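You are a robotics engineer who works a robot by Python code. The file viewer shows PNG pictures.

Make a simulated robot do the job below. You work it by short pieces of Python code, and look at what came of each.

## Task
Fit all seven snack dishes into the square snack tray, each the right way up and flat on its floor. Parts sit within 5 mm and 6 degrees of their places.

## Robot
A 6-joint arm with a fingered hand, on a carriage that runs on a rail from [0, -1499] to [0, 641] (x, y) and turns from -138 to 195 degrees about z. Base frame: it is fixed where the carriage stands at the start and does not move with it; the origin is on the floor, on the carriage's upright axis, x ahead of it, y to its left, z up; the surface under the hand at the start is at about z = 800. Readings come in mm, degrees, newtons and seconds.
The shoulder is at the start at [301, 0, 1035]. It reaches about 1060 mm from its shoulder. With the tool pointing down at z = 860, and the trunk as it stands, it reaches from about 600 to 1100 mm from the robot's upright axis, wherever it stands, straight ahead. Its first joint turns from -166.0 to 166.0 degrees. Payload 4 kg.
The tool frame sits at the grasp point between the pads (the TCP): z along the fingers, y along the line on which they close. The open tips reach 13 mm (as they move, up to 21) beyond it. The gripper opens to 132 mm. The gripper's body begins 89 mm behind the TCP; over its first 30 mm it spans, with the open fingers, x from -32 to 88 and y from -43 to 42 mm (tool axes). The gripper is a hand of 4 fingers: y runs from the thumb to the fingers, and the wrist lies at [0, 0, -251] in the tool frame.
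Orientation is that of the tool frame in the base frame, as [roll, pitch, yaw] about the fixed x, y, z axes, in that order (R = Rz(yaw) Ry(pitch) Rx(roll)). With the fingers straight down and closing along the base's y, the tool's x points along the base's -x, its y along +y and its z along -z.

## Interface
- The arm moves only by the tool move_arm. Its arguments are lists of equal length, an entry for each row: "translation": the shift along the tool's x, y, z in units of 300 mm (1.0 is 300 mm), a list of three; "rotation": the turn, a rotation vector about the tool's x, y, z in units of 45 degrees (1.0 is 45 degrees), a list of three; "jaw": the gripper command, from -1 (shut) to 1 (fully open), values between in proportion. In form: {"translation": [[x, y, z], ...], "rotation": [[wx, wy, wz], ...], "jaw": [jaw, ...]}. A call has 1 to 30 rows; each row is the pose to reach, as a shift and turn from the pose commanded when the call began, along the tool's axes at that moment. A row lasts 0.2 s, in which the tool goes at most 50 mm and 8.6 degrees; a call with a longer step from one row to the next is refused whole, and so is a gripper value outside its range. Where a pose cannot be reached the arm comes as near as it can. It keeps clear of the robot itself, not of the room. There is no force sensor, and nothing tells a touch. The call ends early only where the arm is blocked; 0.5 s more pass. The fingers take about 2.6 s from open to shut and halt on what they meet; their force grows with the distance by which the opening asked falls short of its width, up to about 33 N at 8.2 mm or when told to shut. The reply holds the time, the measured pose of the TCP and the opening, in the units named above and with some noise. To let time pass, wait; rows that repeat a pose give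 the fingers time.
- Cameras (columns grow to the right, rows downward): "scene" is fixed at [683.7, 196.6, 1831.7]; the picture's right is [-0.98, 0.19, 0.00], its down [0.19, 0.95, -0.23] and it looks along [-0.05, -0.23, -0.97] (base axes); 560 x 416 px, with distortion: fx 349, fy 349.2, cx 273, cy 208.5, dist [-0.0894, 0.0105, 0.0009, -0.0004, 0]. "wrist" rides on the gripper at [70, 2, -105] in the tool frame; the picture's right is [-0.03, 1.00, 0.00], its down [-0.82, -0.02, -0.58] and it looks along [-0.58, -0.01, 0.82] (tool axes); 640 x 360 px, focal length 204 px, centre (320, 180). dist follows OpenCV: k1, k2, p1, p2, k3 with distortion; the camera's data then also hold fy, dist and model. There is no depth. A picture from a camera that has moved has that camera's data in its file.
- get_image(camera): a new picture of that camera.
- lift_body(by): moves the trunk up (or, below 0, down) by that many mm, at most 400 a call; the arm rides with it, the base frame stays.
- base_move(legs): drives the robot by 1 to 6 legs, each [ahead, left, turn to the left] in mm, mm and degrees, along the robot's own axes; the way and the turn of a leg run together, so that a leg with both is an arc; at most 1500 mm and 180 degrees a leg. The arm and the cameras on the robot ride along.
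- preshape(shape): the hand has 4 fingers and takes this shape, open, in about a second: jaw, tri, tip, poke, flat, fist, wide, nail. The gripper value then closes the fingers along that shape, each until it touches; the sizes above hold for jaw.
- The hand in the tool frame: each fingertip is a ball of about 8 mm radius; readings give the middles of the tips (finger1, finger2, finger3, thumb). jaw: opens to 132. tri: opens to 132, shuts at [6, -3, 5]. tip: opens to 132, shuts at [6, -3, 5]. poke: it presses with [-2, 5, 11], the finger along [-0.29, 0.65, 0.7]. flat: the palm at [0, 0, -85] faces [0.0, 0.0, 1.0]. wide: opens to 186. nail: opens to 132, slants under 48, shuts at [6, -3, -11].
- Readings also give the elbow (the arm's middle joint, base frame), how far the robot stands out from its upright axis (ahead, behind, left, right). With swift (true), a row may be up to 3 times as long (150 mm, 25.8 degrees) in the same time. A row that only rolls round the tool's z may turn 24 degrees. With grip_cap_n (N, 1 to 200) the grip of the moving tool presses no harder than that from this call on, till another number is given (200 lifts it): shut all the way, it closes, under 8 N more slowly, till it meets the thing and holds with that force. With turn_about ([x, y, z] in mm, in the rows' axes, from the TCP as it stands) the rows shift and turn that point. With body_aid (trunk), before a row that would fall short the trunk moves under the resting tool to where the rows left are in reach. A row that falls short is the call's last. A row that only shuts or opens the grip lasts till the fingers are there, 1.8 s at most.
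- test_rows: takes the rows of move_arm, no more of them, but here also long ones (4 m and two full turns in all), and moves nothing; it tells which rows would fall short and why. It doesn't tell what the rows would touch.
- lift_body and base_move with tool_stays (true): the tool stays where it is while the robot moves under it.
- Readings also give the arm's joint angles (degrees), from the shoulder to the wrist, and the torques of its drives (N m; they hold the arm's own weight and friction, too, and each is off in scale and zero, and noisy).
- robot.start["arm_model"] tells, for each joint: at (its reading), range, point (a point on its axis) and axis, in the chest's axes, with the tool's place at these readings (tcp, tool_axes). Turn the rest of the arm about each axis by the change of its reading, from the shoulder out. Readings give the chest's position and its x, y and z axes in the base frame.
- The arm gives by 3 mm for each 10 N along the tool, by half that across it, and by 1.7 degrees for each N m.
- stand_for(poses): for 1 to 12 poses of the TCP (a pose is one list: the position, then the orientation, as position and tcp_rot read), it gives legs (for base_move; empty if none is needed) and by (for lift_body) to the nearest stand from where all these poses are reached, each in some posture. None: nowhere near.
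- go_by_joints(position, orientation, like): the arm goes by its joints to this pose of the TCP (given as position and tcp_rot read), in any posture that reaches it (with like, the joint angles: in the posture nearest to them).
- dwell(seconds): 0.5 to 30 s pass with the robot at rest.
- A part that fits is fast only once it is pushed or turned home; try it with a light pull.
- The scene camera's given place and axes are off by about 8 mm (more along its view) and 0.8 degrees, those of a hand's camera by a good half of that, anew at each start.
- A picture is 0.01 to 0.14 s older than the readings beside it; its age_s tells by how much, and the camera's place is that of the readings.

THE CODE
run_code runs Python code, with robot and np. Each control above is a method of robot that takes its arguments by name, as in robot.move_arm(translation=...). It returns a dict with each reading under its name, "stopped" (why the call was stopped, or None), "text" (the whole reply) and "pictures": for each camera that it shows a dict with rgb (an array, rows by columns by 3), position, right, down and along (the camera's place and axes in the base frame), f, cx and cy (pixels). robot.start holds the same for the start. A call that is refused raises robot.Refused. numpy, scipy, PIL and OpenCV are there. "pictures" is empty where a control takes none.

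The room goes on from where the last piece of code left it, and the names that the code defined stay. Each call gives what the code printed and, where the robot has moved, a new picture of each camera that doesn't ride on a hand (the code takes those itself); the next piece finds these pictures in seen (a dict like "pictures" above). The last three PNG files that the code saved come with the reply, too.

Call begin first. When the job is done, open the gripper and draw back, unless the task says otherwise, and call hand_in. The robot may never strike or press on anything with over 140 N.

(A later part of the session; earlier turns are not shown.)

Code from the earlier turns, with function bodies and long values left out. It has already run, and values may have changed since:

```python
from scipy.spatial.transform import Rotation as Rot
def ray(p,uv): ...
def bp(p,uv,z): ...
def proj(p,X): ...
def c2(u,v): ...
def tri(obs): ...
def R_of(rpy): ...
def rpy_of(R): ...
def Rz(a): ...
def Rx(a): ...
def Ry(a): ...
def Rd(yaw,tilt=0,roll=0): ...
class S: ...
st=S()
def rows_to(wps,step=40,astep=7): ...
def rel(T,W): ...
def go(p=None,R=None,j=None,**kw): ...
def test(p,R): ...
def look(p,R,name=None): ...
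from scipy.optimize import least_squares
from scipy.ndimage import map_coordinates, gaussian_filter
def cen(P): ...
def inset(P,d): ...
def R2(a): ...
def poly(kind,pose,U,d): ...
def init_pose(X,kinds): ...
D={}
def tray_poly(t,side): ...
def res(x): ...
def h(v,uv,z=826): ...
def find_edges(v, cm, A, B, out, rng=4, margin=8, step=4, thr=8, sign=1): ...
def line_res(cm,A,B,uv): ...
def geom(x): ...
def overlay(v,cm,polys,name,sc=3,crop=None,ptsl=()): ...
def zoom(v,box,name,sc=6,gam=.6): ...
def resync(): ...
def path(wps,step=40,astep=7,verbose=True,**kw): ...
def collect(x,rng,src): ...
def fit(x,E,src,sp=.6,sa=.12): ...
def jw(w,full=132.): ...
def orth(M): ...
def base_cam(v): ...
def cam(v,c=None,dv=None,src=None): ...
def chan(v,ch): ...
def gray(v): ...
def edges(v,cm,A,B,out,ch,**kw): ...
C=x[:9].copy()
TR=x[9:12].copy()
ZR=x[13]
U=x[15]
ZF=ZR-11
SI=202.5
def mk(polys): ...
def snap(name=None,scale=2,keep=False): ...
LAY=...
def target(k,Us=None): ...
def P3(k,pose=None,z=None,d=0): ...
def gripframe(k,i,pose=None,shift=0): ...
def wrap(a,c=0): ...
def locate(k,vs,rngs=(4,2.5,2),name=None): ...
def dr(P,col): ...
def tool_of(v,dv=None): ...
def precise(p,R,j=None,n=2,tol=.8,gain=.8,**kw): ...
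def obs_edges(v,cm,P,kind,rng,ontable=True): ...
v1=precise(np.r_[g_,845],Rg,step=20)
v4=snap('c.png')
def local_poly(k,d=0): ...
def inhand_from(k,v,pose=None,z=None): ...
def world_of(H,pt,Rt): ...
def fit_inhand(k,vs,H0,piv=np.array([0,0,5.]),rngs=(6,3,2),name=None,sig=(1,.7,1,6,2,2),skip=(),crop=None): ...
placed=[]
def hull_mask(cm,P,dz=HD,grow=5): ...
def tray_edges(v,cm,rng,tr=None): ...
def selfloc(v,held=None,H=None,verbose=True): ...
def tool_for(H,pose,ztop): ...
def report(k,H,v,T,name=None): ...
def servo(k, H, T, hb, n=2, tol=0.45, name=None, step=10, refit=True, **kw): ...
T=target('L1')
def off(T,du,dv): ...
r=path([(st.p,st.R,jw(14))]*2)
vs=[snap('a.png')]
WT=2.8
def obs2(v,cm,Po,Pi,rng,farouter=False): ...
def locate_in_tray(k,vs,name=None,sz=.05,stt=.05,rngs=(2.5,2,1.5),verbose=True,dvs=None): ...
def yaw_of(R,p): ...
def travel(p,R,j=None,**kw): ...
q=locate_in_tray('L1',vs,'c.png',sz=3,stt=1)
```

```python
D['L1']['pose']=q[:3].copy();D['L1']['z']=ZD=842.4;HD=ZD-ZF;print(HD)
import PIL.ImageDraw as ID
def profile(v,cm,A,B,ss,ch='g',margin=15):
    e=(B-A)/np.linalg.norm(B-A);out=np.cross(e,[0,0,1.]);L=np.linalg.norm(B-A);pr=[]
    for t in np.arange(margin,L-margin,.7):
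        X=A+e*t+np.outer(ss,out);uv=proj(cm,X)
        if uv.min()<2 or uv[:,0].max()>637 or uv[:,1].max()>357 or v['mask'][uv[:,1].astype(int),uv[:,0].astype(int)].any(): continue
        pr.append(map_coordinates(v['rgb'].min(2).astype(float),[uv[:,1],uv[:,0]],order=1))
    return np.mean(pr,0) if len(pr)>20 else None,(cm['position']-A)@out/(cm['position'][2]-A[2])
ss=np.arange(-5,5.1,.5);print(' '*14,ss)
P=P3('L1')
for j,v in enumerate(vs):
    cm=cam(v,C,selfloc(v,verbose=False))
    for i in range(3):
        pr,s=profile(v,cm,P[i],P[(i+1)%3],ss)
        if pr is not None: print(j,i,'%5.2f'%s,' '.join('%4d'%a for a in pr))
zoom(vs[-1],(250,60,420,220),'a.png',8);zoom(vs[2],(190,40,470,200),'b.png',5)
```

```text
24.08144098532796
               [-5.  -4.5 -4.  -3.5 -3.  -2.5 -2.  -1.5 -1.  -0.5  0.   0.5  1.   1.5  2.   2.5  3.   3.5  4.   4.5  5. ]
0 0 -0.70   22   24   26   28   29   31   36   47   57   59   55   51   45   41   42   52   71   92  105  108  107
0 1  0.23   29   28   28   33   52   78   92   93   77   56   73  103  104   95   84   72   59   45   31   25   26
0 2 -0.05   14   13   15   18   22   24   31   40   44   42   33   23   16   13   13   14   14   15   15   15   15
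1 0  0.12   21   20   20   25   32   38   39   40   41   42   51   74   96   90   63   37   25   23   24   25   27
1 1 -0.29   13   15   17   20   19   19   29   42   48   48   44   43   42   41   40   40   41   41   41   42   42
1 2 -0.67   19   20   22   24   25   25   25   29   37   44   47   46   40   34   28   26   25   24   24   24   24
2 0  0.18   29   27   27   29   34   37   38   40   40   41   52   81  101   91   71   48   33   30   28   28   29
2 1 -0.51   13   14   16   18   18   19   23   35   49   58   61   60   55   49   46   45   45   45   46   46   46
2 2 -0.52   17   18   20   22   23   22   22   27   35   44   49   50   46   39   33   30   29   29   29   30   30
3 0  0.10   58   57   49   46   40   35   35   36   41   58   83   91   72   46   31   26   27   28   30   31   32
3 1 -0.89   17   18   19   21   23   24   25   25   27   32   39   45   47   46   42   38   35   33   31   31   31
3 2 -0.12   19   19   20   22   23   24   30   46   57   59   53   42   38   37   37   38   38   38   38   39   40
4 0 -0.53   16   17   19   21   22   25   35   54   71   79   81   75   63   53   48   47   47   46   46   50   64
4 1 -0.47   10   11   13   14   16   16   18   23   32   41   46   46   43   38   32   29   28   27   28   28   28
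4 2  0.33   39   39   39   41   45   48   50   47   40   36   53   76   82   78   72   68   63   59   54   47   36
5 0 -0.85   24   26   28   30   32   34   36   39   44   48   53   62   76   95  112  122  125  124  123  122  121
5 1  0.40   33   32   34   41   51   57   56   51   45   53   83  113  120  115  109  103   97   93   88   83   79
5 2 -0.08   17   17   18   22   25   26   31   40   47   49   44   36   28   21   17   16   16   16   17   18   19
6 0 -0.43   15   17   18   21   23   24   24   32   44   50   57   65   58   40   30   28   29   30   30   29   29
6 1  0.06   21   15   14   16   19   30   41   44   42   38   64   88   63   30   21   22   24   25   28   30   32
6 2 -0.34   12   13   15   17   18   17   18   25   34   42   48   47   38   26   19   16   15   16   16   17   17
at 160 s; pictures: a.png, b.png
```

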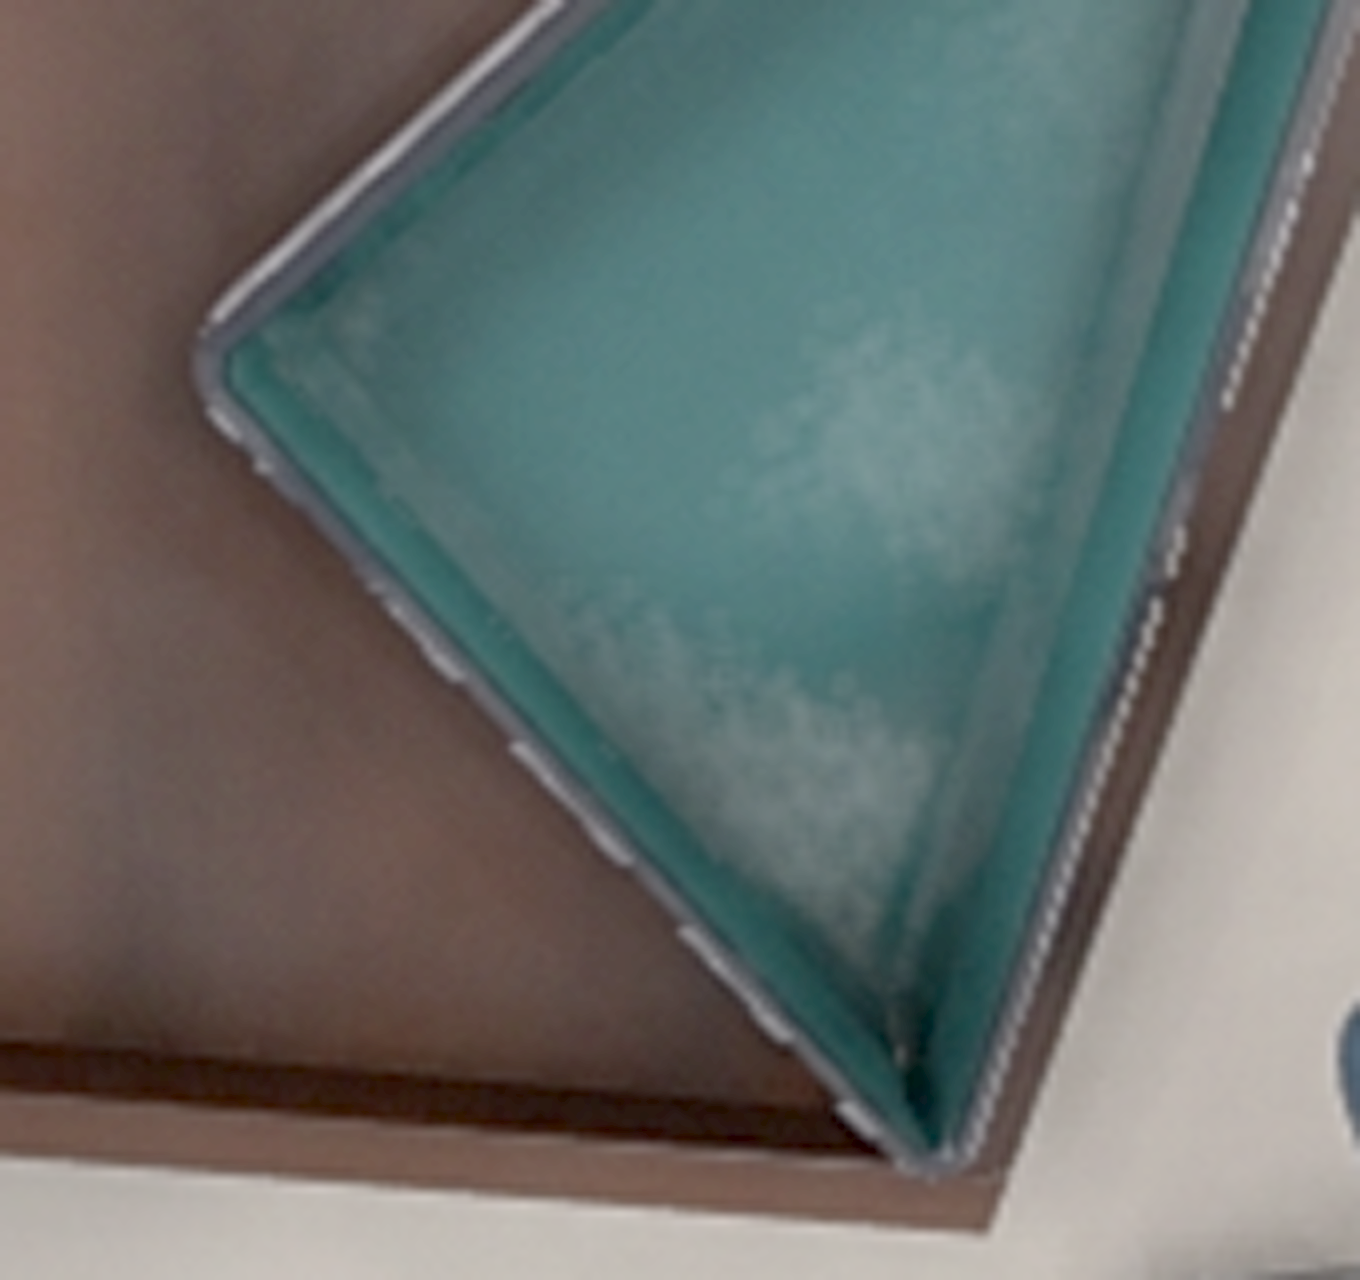

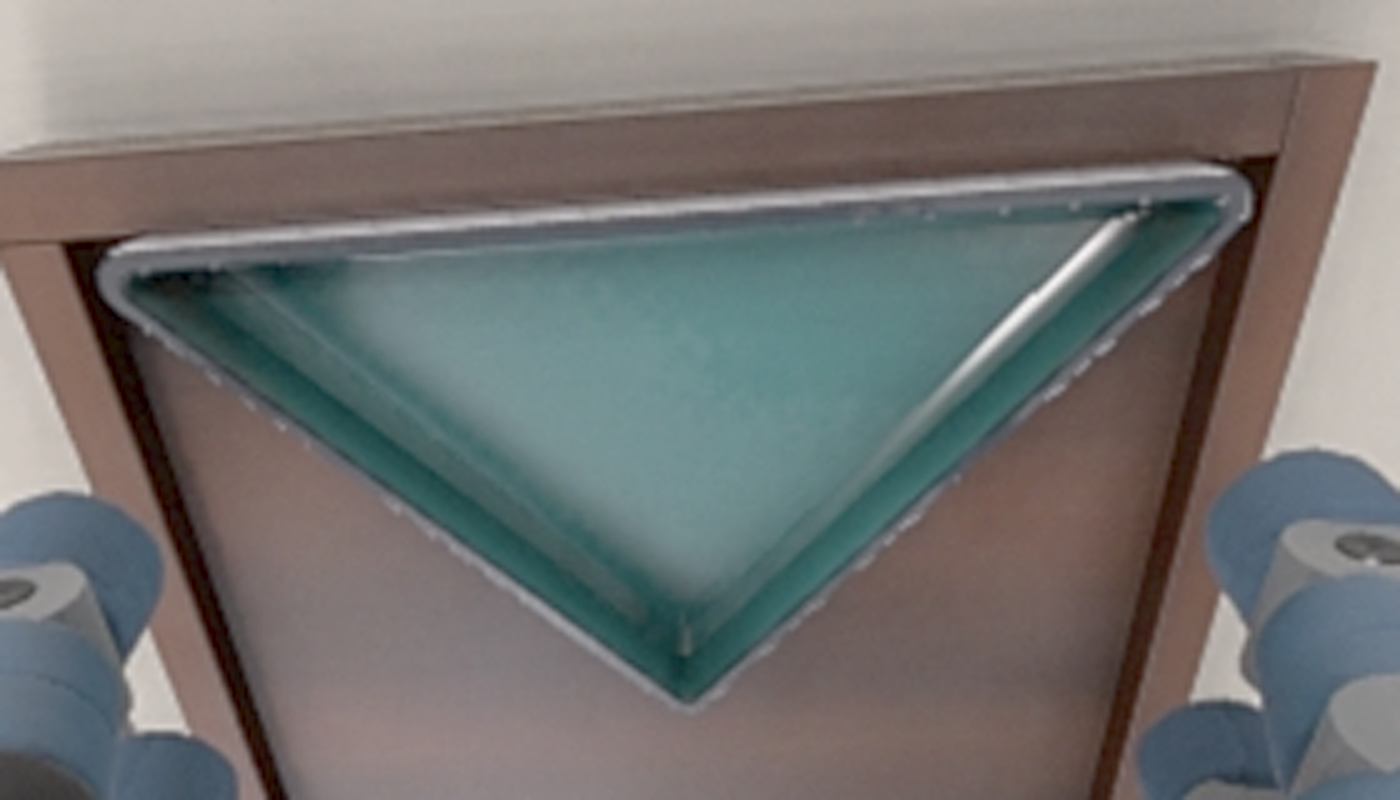

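```python
WT=1.5;ZT0=825.3
OFFS={'L1':(0.6,2.3),'L2':(-2.0,.8),'s2':(1.9,1.9),'M':(1.8,-1.8),'Q':(1.6,.6),'s1':(-.3,1.2),'P':(.1,-.3)}
def nominal(k):
    c_,a=LAY[k];return np.r_[TR[:2]+R2(TR[2])@(np.array(c_)*U),TR[2]+a]
def target(k): return off(nominal(k),*OFFS[k])
def hover(k,i,sg,shift=0,w=24,dz=22,name=None,tilt=0,px=0):
    # sg=+1: outside of the wall on the thumb side, -1: on the finger side; px: tool x of the point that goes over the grip point
    def pose(z):
        g_,n_=gripframe(k,i,shift=shift);R=Rd(n_+90*sg,tilt);return np.r_[g_,z]-R@[px,0,5],R
    p,R=pose(D[k]['z']+dz+35);travel(p,R,jw(w))
    p,R=pose(D[k]['z']+dz);v=precise(p,R,step=18,n=1)
    D[k]['pose']=locate(k,[v],name=name);return pose
go((720,150,900),j=jw(24))
pf=hover('L2',0,1,name='a.png')
```

```text
at [720.3 150.7 901.9] err [0.3 0.7 1.9] [-0.2  0.2  0. ] w 104.2 q [-19.8, 19.7, 0.0, 121.7, -0.1, 38.9, -70.1] t 160.7
at [821.1 275.3 887.5] err [ 0.98 -1.19  0.52] [ 0.09  0.11 -0.21] w 26.3 q [-27.8, 35.7, 0.0, 95.3, 0.1, 49.1, 20.0] t 163.8
precise [820.4  275.93 852.61] err [ 0.28 -0.55  0.63] [ 0.04  0.16 -0.18] w 26.3 n 1
L2 [851.52 280.98 -81.9 ] change [1.19 0.24 0.09] edges [(0, 39), (1, 8), (2, 29)] med 0.21580560453027206
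at 166 s; pictures: scene, a.png
```

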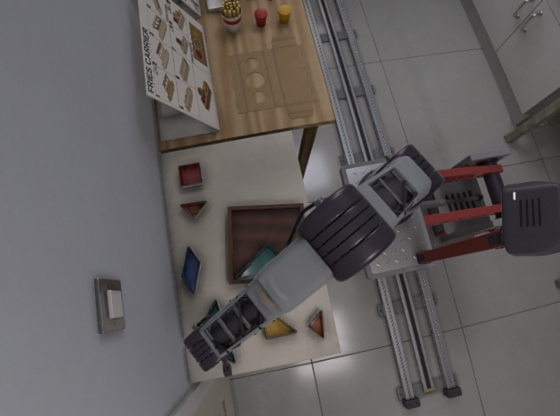

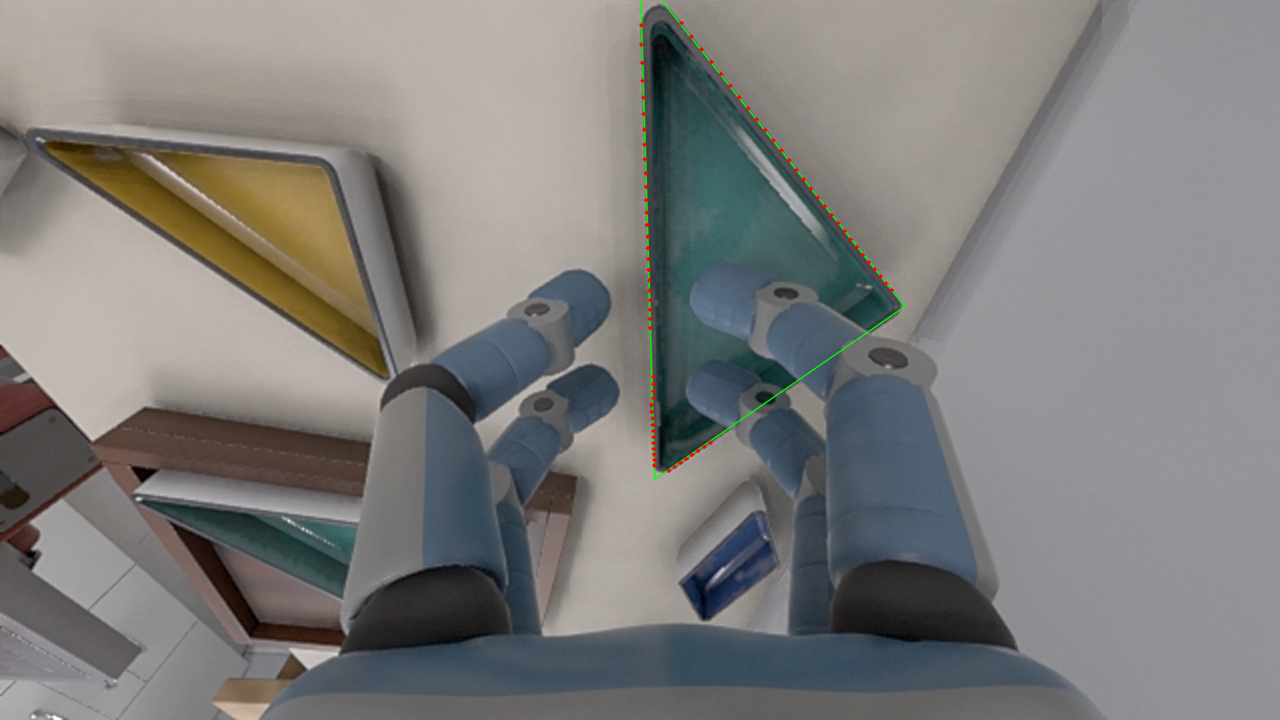

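```python
def setjaw(j,**kw): return path([(st.p,st.R,j)]*2,**kw)
p,R=pf(D['L2']['z']-6.5);v2=precise(p,R,step=10,n=1)
r=setjaw(-1);print(r['fingertips']);v3=snap()
p0=st.p.copy()
path([(p0+[0,0,8],R,-1),(p0+[-55,0,8],R,-1),(p0+[-55,0,0],R,-1)],step=8)
setjaw(jw(20));go(st.p+[0,0,40],step=15)
D['L2']['pose'][0]-=55
v=snap();D['L2']['pose']=locate('L2',[v])
pf=hover('L2',1,1,name='a.png')
```

```text
precise [820.66 276.75 823.17] err [-0.65  0.07 -0.31] [ 0.02  0.16 -0.23] w 26.3 n 1
at [820.5 276.6 823.2] err [-0.81 -0.08 -0.28] [-0.03  0.2  -0.1 ] w 0.8 q [-28.0, 41.1, 0.0, 97.1, 0.1, 41.9, 20.1] t 170.6
[[18.2, 7.6, 4.2], [-18.0, 7.0, 4.2], [-17.9, -6.3, 5.0], [18.5, -5.8, 4.5]]
at [766.2 276.9 823.5] err [-0.11  0.22  0.02] [-0.04  0.3  -0.1 ] w 0.6 q [-30.7, 36.5, 0.0, 106.6, 0.2, 37.0, 22.8] t 173.3
at [766.3 276.9 823.2] err [-0.01  0.22 -0.28] [ 0.09  0.11 -0.3 ] w 21.7 q [-30.7, 36.6, 0.0, 106.6, 0.1, 37.0, 22.8] t 174.7
at [764.4 276.7 864. ] err [-1.91  0.02  0.52] [-0.01  0.1  -0.2 ] w 21.6 q [-30.8, 32.6, 0.0, 105.9, 0.1, 41.5, 22.8] t 175.7
L2 [795.75 280.44 -82.53] change [-0.78 -0.54 -0.63] edges [(0, 44), (1, 8), (2, 30)] med 0.18459123194063734
at [830.8 254.1 886.6] err [ 0.    0.58 -0.38] [ 0.22 -0.04 -0.27] w 24.8 q [-25.5, 35.4, 0.0, 96.1, 0.2, 48.3, -116.8] t 181.3
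precise [829.86 253.85 851.37] err [-0.94  0.33 -0.61] [-0.34 -0.01  0.15] w 24.8 n 1
L2 [794.47 280.09 -82.49] change [-1.28 -0.35  0.04] edges [(0, 30), (1, 30)] med 0.20500532065637747
at 184 s; pictures: scene, a.png
```

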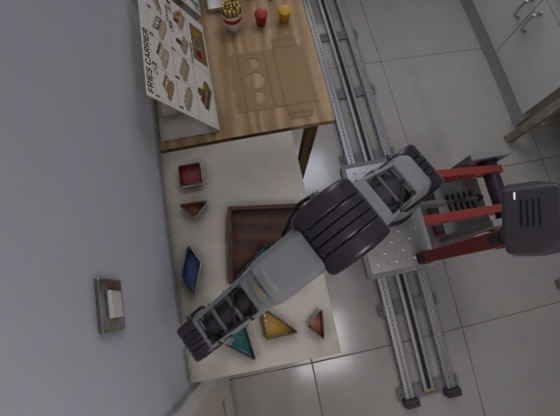

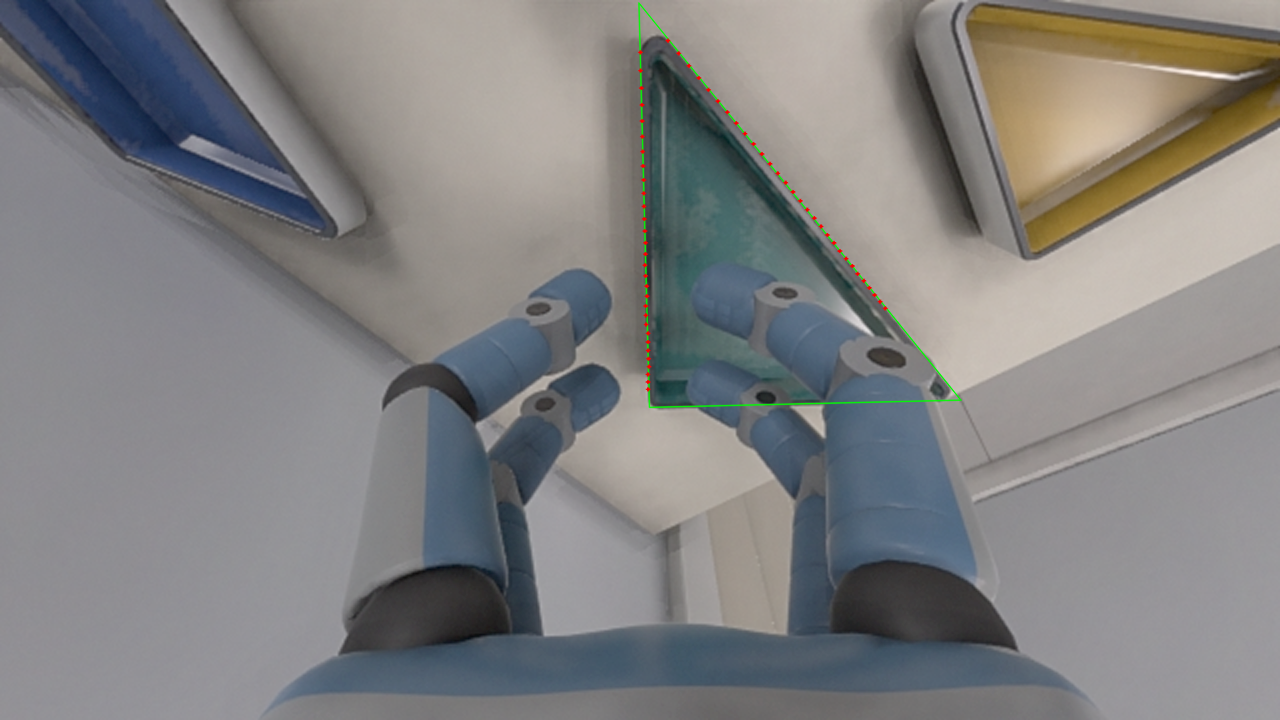

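```python
def grasp(k,pf,h=6.5,lift=25,name=None,px=0,**kw):
    p,R=pf(D[k]['z']-h);v2=precise(p,R,step=10,n=1)
    r=setjaw(-1,**kw);print(r['fingertips']);v3=snap();D[k]['pose']=locate(k,[v3])
    H0=inhand_from(k,v3);go(st.p+[0,0,10],step=4,verbose=False);r=go(st.p+[0,0,lift-10],step=8);print(r['fingertips'])
    v=snap();return fit_inhand(k,[v],H0,piv=np.array([px,0,5.]),name=name,sig=(.5,.5,.5,5,1.5,1)),H0
H,H0=grasp('L2',pf,name='a.png')
print(H[0],rpy_of(H[1]))
```

```text
precise [829.9  253.3  823.85] err [0.36 0.11 0.37] [ 0.2  -0.09  0.08] w 24.8 n 1
at [829.8 253.5 822.7] err [ 0.26  0.31 -0.78] [ 0.16 -0.12  0.09] w 1.2 q [-25.5, 40.8, 0.0, 97.8, 0.2, 41.3, -117.3] t 187.7
[[18.8, 5.5, 3.8], [-17.7, 5.6, 4.7], [-18.1, -7.2, 4.2], [18.4, -7.5, 3.5]]
L2 [795.41 280.49 -82.73] change [ 0.94  0.4  -0.24] edges [(0, 44), (1, 14), (2, 6)] med 0.22304724820756017
at [830.2 252.6 847.5] err [ 0.66 -0.59 -0.98] [ 0.1  -0.2   0.09] w 1.6 q [-25.5, 38.5, 0.0, 97.4, 0.0, 43.9, -117.1] t 190.1
[[18.8, 5.5, 3.8], [-18.2, 5.6, 5.0], [-18.1, -7.2, 4.2], [18.4, -7.5, 3.5]]
inhand d [ 0.19 -0.23 -2.27  3.39  0.08 -0.01] world [795.34 280.22 849.62] [  2.49  -2.65 -82.75] edges [(0, 43), (1, 14), (2, 9)] med 0.19
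[-0.56 43.47 -1.75] [-177.72    2.69  -44.63]
at 191 s; pictures: scene, a.png
```

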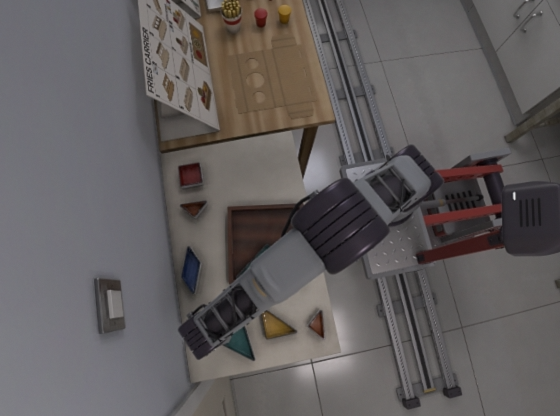

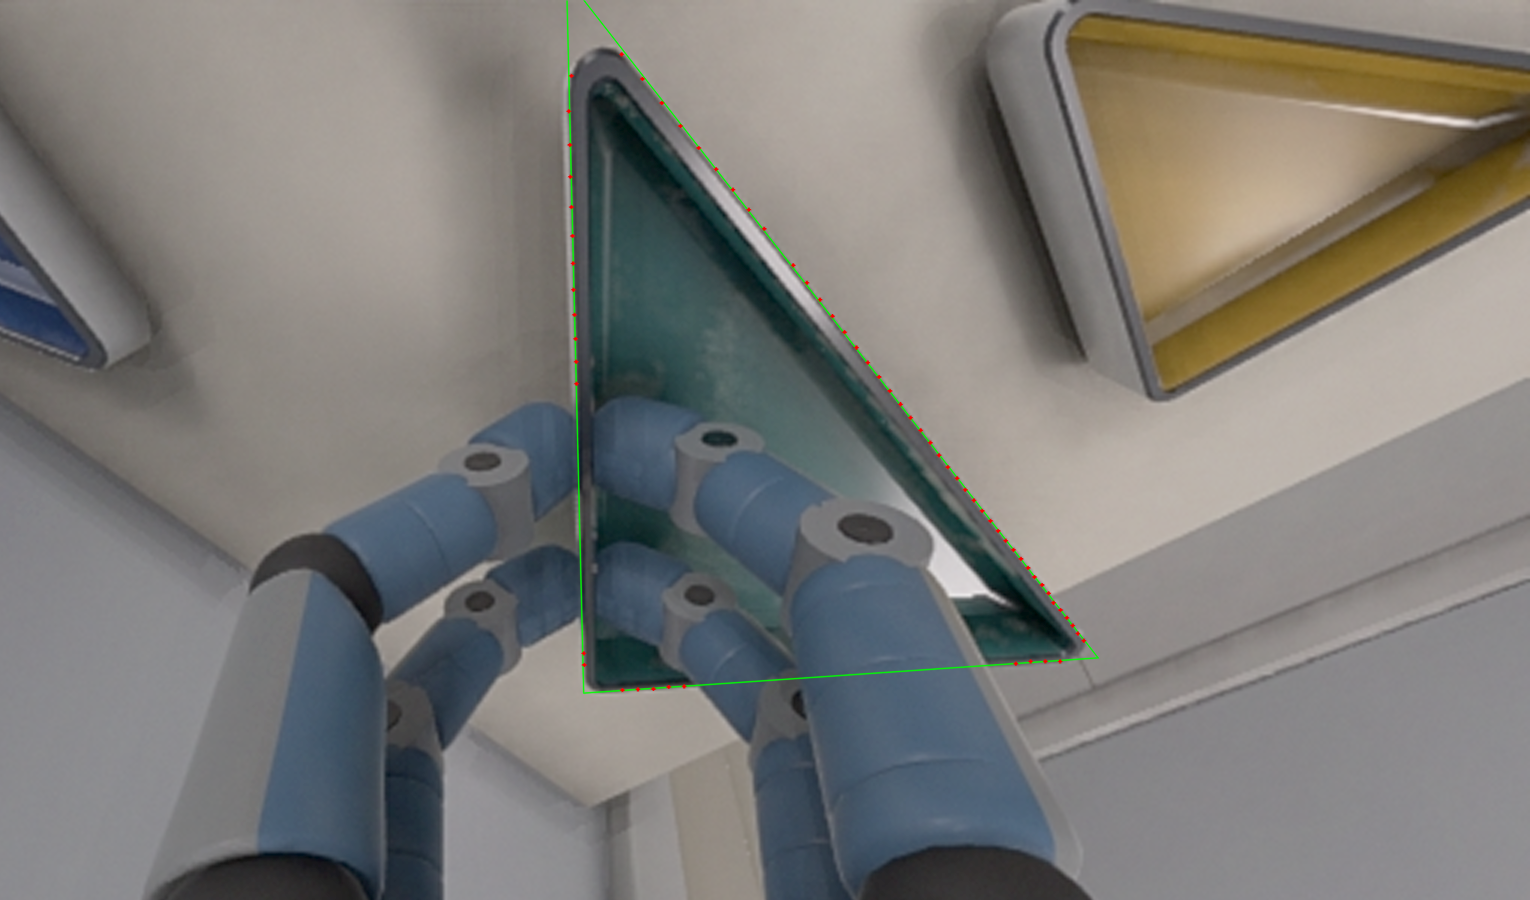

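```python
def size_fit(k,v,pose,z):
    q=np.r_[pose,0.];cm=cam(v)
    for rng in (4,2.5,2):
        E=obs_edges(v,cm,P3(k,q[:3],z,q[3]),k,rng)
        def res(q):
            P=P3(k,q[:3],z,q[3]);return np.concatenate([line_res(cm,P[i],P[(i+1)%len(P)],uv)/.4 for i,uv in E]+[(q-np.r_[pose,0])/3])
        o=least_squares(res,q,loss='cauchy');q=o.x
    print(q,[(i,len(uv)) for i,uv in E],np.median(np.abs(o.fun))*.4)
for v in (v1,): size_fit('L1',v,np.array([669.5,-245,109.3]),825.1)
size_fit('L1',v4 if 0 else v1,np.array([669.5,-245,109.3]),826.1)
size_fit('L2',v3,np.array([851.5,281,-81.9]),825.1)
size_fit('L2',v2,np.array([851.5,281,-81.9]),825.1)
v=snap()
for d in (1.12,.8,.5,.2):
    DI=d;fit_inhand('L2',[v],H0,sig=(1,1,2,5,1.5,1))
DI=1.12
```

```text
[ 669.38 -244.58  109.25    0.35] [(0, 20), (1, 29), (2, 22)] 0.10223088956876042
[ 668.74 -244.66  109.25    0.66] [(0, 22), (1, 29), (2, 21)] 0.09958687170501193
[851.12 280.21 -82.44  -0.15] [(0, 28), (1, 13), (2, 29)] 0.19131584296020343
[851.13 280.47 -81.94  -0.14] [(0, 41), (1, 12), (2, 28)] 0.20123896013918896
inhand d [ 0.21 -0.25 -2.32  3.41  0.12 -0.  ] world [795.34 280.21 849.65] [  2.47  -2.69 -82.75] edges [(0, 42), (1, 14), (2, 9)] med 0.19
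inhand d [-0.37  0.03 -1.41  3.44 -0.02  0.02] world [795.48 280.85 848.72] [  2.59  -2.62 -82.78] edges [(0, 43), (1, 14), (2, 9)] med 0.19
inhand d [-0.98  0.31 -0.64  3.48  0.02  0.03] world [795.63 281.51 847.92] [  2.6   -2.67 -82.78] edges [(0, 42), (1, 14), (2, 8)] med 0.16
inhand d [-1.67  0.64  0.09  3.46  0.21 -0.01] world [795.79 282.25 847.21] [  2.44  -2.8  -82.75] edges [(0, 42), (1, 14), (2, 8)] med 0.20
at 191 s; pictures: scene
```

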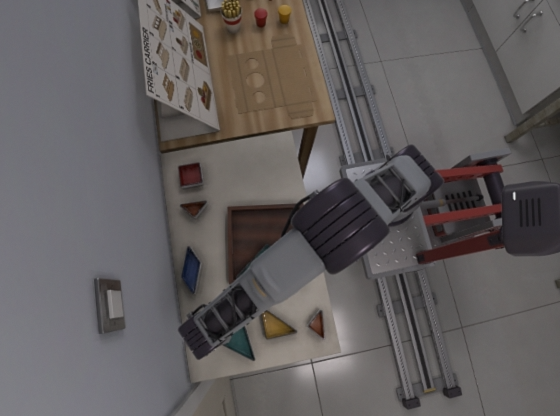

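```python
def servo(k,H,T,hb,n=2,tol=.5,name=None,step=10):
    for i in range(n+1):
        p,R=tool_for(H,T,ZD+hb);go(p,R,verbose=False,step=step);v=snap()
        dv,e=report(k,H,v,T,name);pt,Rt=tool_of(v,dv)
        if i==n or (np.linalg.norm(e[:2])<tol and abs(e[2])<.3): break
        st.p=st.p+.8*(pt-st.p);st.R=Rot.from_rotvec(.8*Rot.from_matrix(Rt@st.R.T).as_rotvec()).as_matrix()@st.R
    return v
DI=.8;H=fit_inhand('L2',[v],H0,sig=(1,1,2,5,1.5,1));DI=1.12
T=target('L2');T1=off(T,3,-4.5);p,R=tool_for(H,T1,ZD+50);print(p,rpy_of(R),test(tool_for(H,T,ZD)[0],R))
go(np.r_[st.p[:2],900],step=15)
travel(np.r_[p[:2],900],R,step=22,astep=4)
v=servo('L2',H,T1,32,name='a.png')
```

```text
inhand d [-0.37  0.03 -1.41  3.44 -0.02  0.02] world [795.48 280.85 848.72] [  2.59  -2.62 -82.78] edges [(0, 43), (1, 14), (2, 9)] med 0.19
[623.16  28.51 888.82] [ 176.44    0.21 -142.9 ] every row is in reach
fingertips at the last pose, as now bent (base frame): [[604.0, 27.0, 835.0], [632.0, 49.0, 834.0], [640.0, 38.0, 833.0], [611.0, 16.0, 834.0]]
at [831.1 252.6 899.7] err [ 1.56 -0.59 -0.3 ] [0.04 0.22 0.29] w 1.6 q [-25.4, 34.5, 0.0, 95.4, 0.2, 50.1, -117.4] t 192.3
at [621.9  26.5 900.7] err [-1.26 -2.01  0.7 ] [-0.08 -0.17  0.2 ] w 1.6 q [-2.5, 8.0, 0.0, 140.2, 5.5, 33.6, -129.5] t 195.5
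selfloc [ 0.03 -0.7   0.01  0.05 -0.01  0.01] [('o0', 38, -0.0), ('o1', 19, 0.1), ('o3', 38, 0.0), ('i1', 16, -0.2)]
piece off target (u,v,deg) [ 0.79 -0.84  0.28] bottom above floor 32.7 tilt [ 0.02 -0.08]
selfloc [-0.03 -0.97  0.5   0.04 -0.04 -0.01] [('o0', 38, -0.0), ('o1', 19, 0.0), ('o3', 38, -0.0), ('i1', 16, -0.2)]
piece off target (u,v,deg) [ 0.08 -0.56 -0.22] bottom above floor 31.2 tilt [0.16 0.36]
selfloc [ 0.28 -0.75  0.41  0.05 -0.08  0.  ] [('o0', 38, -0.0), ('o1', 19, 0.0), ('o3', 38, 0.0), ('i1', 16, -0.2)]
piece off target (u,v,deg) [ 0.1   0.44 -0.22] bottom above floor 32.9 tilt [-0.24  0.27]
at 199 s; pictures: scene, a.png
```

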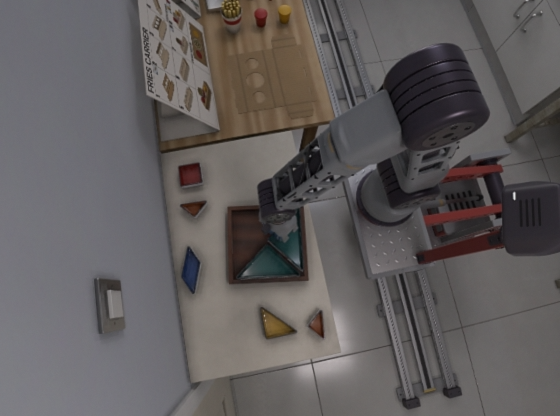

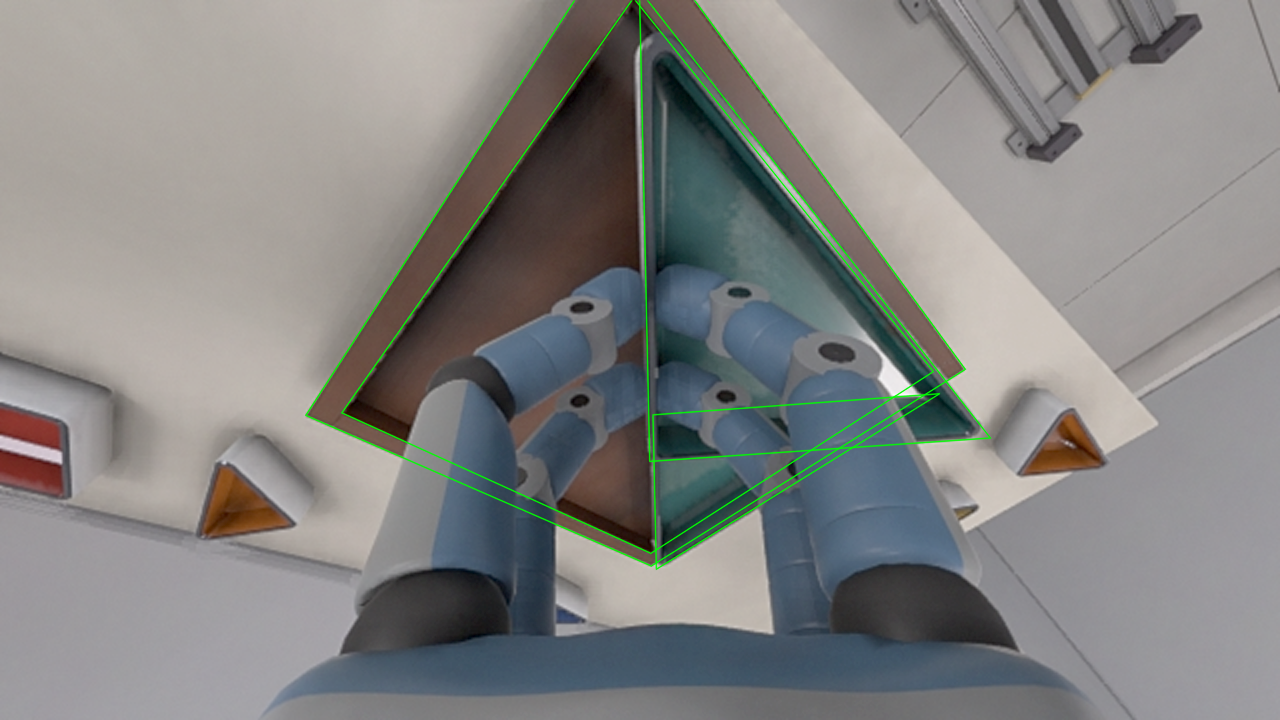

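```python
def slip(k,H,v0,v,px=0):
    # shift of the held dish between two pictures: rim edges found in v0 are tracked by their profiles
    p,R=world_of(H,*tool_of(v0));P=local_poly(k,1.4)@R.T+p;cm=cam(v0);o=[]
    for i in range(len(P)):
        A,B=P[i],P[(i+1)%len(P)];L=np.linalg.norm(B-A);ds=[]
        for t in np.arange(14,L-14,2.):
            X=A+(B-A)*t/L;u=proj(cm,X)[0];tt=proj(cm,X+(B-A)/L)[0]-u;tt/=np.linalg.norm(tt);nn=np.array([-tt[1],tt[0]])
            if not(12<u[0]<628 and 12<u[1]<348) or v0['mask'][int(u[1]),int(u[0])]: continue
            s=np.arange(-7,2.1,.25)*np.sign(nn@(u-proj(cm,p)[0]));sg=np.sign(s[-1])
            def pr(v,d): 
                Q=u+(s+d*sg)[:,None]*nn;a=np.mean([map_coordinates(chan(v,'sat'),[(Q+m*tt)[:,1],(Q+m*tt)[:,0]],order=1) for m in(-2,-1,0,1,2)],0);return a-a.mean()
            a=pr(v0,0);dd=np.arange(-5,5.1,.25);ds.append(dd[np.argmin([np.sum((pr(v,d)-a)**2) for d in dd])])
        o.append((round(float(np.median(ds[:len(ds)//2])),1),round(float(np.median(ds[len(ds)//2:])),1)) if len(ds)>3 else None)
    print('   slip px',o,'tq',st.last['joint torques'][1],st.last['joint torques'][3])
vref=v
for hb in (20,9,3):
    v=servo('L2',H,T1,hb,n=0,step=4);slip('L2',H,vref,v)
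v=servo('L2',H,T,2.5,n=2,step=2,name='a.png');slip('L2',H,vref,v)
```

```text
selfloc [-0.14 -0.49  0.58  0.1  -0.03  0.03] [('o0', 35, -0.0), ('o1', 20, 0.0), ('o3', 38, -0.0), ('i1', 17, -0.2)]
piece off target (u,v,deg) [ 0.15  0.41 -0.23] bottom above floor 20.5 tilt [-0.25  0.3 ]
   slip px [(-0.1, 0.0), (0.0, 0.0), (0.0, 0.0)] tq -14.92 -4.55
selfloc [-0.18 -0.58 -0.22  0.12  0.02 -0.03] [('o0', 35, -0.1), ('o1', 20, 0.0), ('o3', 38, -0.0), ('i1', 17, -0.2)]
piece off target (u,v,deg) [ 0.44  0.48 -0.21] bottom above floor 10.5 tilt [-0.28  0.27]
   slip px [(0.0, 0.0), (0.0, 0.0), (0.0, 0.0)] tq -15.47 -4.14
selfloc [ 0.09 -0.31  0.21  0.15 -0.04  0.  ] [('o0', 34, -0.0), ('o1', 21, 0.0), ('o3', 37, -0.0), ('i1', 18, -0.2)]
piece off target (u,v,deg) [ 0.66  0.46 -0.22] bottom above floor 3.7 tilt [-0.28  0.32]
   slip px [(0.0, 0.0), (0.0, 0.0), (0.0, 0.0)] tq -15.52 -4.09
selfloc [ 0.31 -0.16  0.02  0.12 -0.04 -0.  ] [('o0', 36, -0.0), ('o1', 20, 0.1), ('o3', 37, 0.0), ('i1', 17, -0.2)]
piece off target (u,v,deg) [ 0.67  0.38 -0.23] bottom above floor 3.5 tilt [-0.28  0.32]
selfloc [-0.4  -0.67 -0.18  0.14  0.03 -0.02] [('o0', 34, -0.0), ('o1', 20, 0.0), ('o3', 37, -0.0), ('i1', 17, -0.2)]
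piece off target (u,v,deg) [0.51 0.04 0.29] bottom above floor 2.7 tilt [-0.24 -0.31]
selfloc [-0.43 -0.32 -0.46  0.07  0.05 -0.02] [('o0', 37, -0.1), ('o1', 20, 0.1), ('o3', 37, -0.0), ('i1', 17, -0.2)]
piece off target (u,v,deg) [-0.32 -0.23 -0.06] bottom above floor 2.4 tilt [ 0.16 -0.16]
   slip px [(-0.2, 0.0), (-0.2, 0.0), (0.0, 0.2)] tq -15.47 -3.98
at 207 s; pictures: scene, a.png
```

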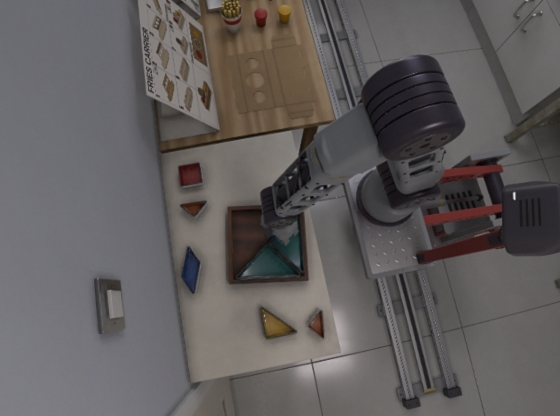

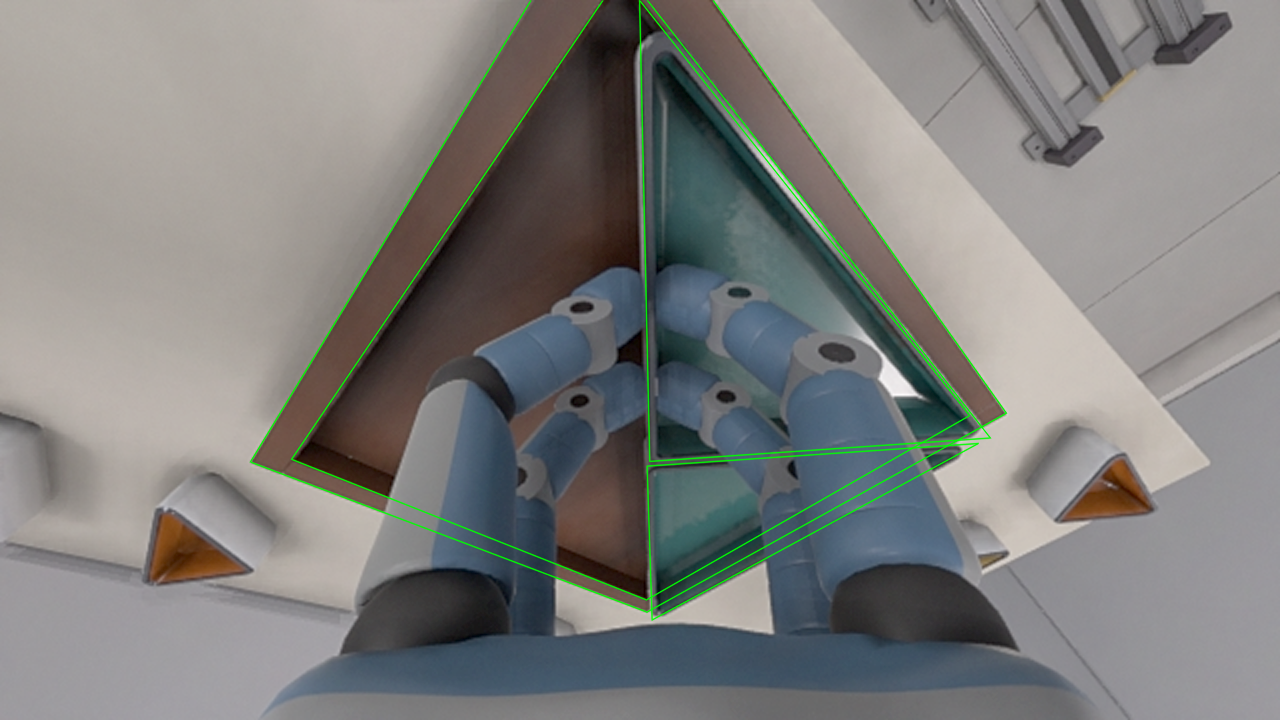

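```python
def survey(ks,poses=(((690,60,895),-20),((690,60,895),-110),((680,60,895),-200)),name=None,**kw):
    vs=[]
    for p,y in poses:
        travel(p,Rd(y),1,verbose=False)
        if st.last['width']<125: setjaw(1,verbose=False)
        vs.append(snap())
    dvs=[selfloc(v,verbose=False) for v in vs]
    for k in ks:
        q=locate_in_tray(k,vs,dvs=dvs,**kw);D[k]['pose']=q[:3].copy();N=nominal(k);print('    from nominal',(q[:2]-N[:2])@R2(TR[2]))
    if name: overlay(vs[-1],cam(vs[-1],C,dvs[-1]),[P3(k) for k in placed]+[np.c_[tray_poly(TR,SI),np.full(4,ZR)]],name,3,crop=(100,0,560,300))
    return vs
def release(k,T,w=14):
    r=setjaw(jw(w));go(st.p+[0,0,14],step=4,verbose=False);go(st.p+[0,0,25],step=12)
    D[k]['pose']=T.copy();D[k]['z']=ZD
    if k not in placed: placed.append(k)
v=servo('L2',H,T,0,n=0,step=2);slip('L2',H,vref,v)
release('L2',T)
vs=survey(['L1','L2'],poses=(((660,40,895),30),((690,60,895),-30),((690,40,895),-110),((660,60,895),-190)),name='a.png')
```

```text
selfloc [ 0.11 -0.76 -0.19  0.09 -0.01 -0.02] [('o0', 36, -0.0), ('o1', 20, 0.1), ('o3', 37, 0.0), ('i1', 17, -0.2)]
piece off target (u,v,deg) [-0.27  0.72 -0.04] bottom above floor 0.9 tilt [ 0.18 -0.11]
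   slip px [(-0.2, 0.0), (0.0, 0.2), (0.2, 1.2)] tq -14.67 -4.0
at [621.1  33.5 839.7] err [0.26 0.11 0.88] [-0.14 -0.09  0.1 ] w 14.1 q [-3.8, 16.9, 0.0, 142.9, 7.8, 22.0, -130.5] t 209.3
at [620.9  31.6 877.9] err [ 0.06 -1.79  0.08] [-0.14 -0.09  0.1 ] w 14.5 q [-3.6, 10.9, 0.0, 141.7, 6.0, 29.3, -128.8] t 211.3
L1 [673.22 125.46 171.84 842.41   1.52] off target [ 0.2  -0.39] 0.08 [(0, 0, 'i', 5, 1.5), (0, 1, 'o', 25, -0.1), (1, 0, 'i', 27, 0.8), (1, 2, 'i', 36, -0.2), (2, 0, 'i', 13, -0.5), (2, 1, 'i', 40, 0.3), (3, 0, 'i', 26, -0.1), (3, 1, 'i', 40, -0.4), (3, 2, 'o', 39, 0.1)]
    from nominal [0.8  1.91]
L2 [595.79  70.26 -98.22 843.2    1.7 ] off target [0.15 1.45] 0.02 [(0, 0, 'i', 44, -0.0), (0, 2, 'i', 28, -0.0), (1, 0, 'i', 12, -0.0), (1, 1, 'i', 39, -0.1), (2, 2, 'o', 37, 0.1), (3, 0, 'i', 57, 0.8), (3, 1, 'o', 39, 0.6)]
    from nominal [-1.85  2.25]
at 223 s; pictures: scene, a.png
```

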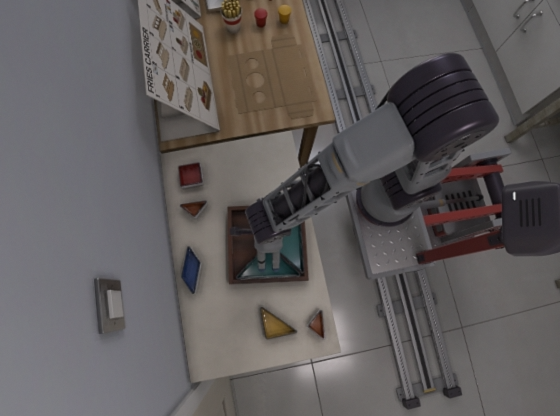

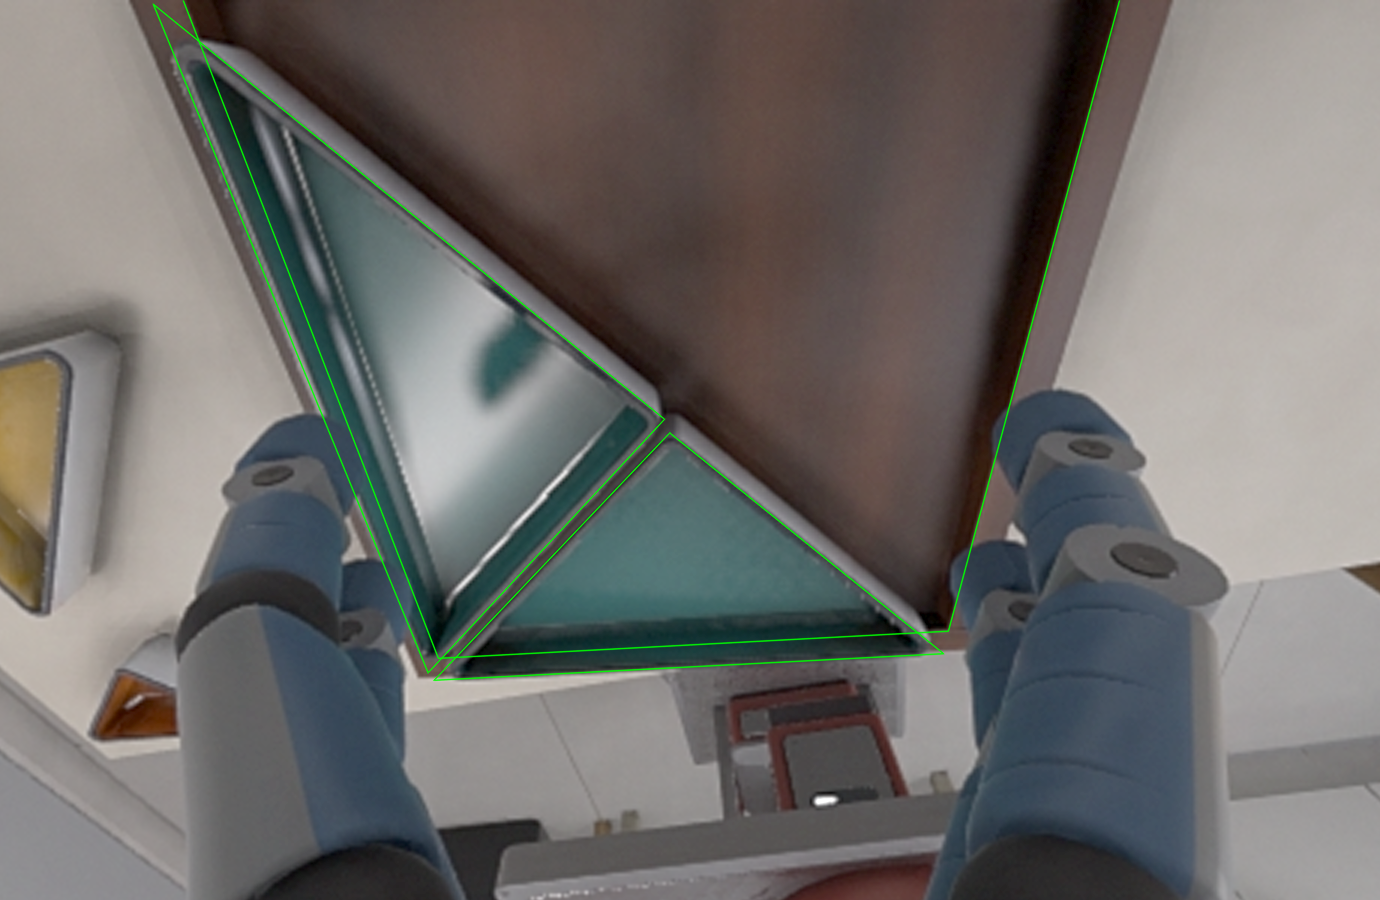

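```python
cm=cam(vref);pt,Rt=tool_of(vref)
for uv,xx in (((739,292),26),((836,351),28),((582,307),26),((726,397),-10),((580,401),-10)):
    d=Rt.T@ray(cm,np.array(uv)/2-.25)[0];o=Rt.T@(cm['position']-pt);print(o+d*(xx-o[0])/d[0])
LAY['s1'],LAY['s2']=LAY['s2'],LAY['s1'];OFFS['s1'],OFFS['s2']=OFFS['s2'],OFFS['s1']
print(LAY)
R=Rd(0,-25);print('tilt -25: x axis',R[:,0],'z axis',R[:,2])
def tpose(k,i,sg,pose,z,tilt=-25,px=18):
    g_,n_=gripframe(k,i,pose);R=Rd(n_+90*sg,tilt);return np.r_[g_,z]-R@[px,0,5],R
for k in('s1','s2'):
    for sg in(1,-1):
        for nm,pose,z in(('pick',D[k]['pose'],821),('place',target(k),838.5)):
            p,R=tpose(k,0,sg,pose,z);print(k,sg,nm,p,'wrist',p-251*R[:,2],'yaw',round(yaw_of(R,p)),'dist',round(np.linalg.norm(p-251*R[:,2]-[301,0,1035])),robot.stand_for(poses=[list(map(float,np.r_[p,rpy_of(R)]))])['text'][:80].replace('\n',' '))
```

```text
[26.   24.21 -7.4 ]
[ 28.    37.34 -40.51]
[ 26.   -18.67 -13.39]
[-10.    23.35  -9.56]
[-10.   -23.93  -9.57]
{'L2': ((-1.3333333333333333, 0), -90), 'L1': ((0, 1.3333333333333333), 180), 's2': ((0, -0.6666666666666666), 0), 'M': ((1.3333333333333333, -1.3333333333333333), 225), 'Q': ((1, 0), 45), 's1': ((1.6666666666666667, 1), 90), 'P': ((-0.5, -1.5), 0)}
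tilt -25: x axis [-0.91  0.   -0.42] z axis [ 0.42  0.   -0.91]
s1 1 pick [ 870.95 -101.94  833.14] wrist [ 764.95  -97.96 1060.62] yaw -2 dist 475 legs: [] by: 0.0
s1 1 place [769.57 109.16 850.64] wrist [ 754.36    4.18 1078.12] yaw 82 dist 455 legs: [] by: 0.0
s1 -1 pick [ 842.57 -100.87  833.14] wrist [ 948.57 -104.85 1060.62] yaw -182 dist 657 legs: [] by: 0.0
s1 -1 place [765.5   81.05 850.64] wrist [ 780.7   186.03 1078.12] yaw -98 dist 516 legs: [] by: 0.0
s2 1 pick [550.9  298.86 833.14] wrist [ 563.05  404.24 1060.62] yaw -97 dist 482 legs: [] by: 0.0
s2 1 place [669.88  10.95 850.64] wrist [ 564.9    26.15 1078.12] yaw -8 dist 269 legs: [] by: 100.0
s2 -1 pick [554.15 327.07 833.14] wrist [ 541.99  221.7  1060.62] yaw 83 dist 328 legs: [] by: 0.0
s2 -1 place [641.77  15.02 850.64] wrist [ 746.75   -0.19 1078.12] yaw -188 dist 448 legs: [] by: 0.0
at 223 s; pictures: scene
```

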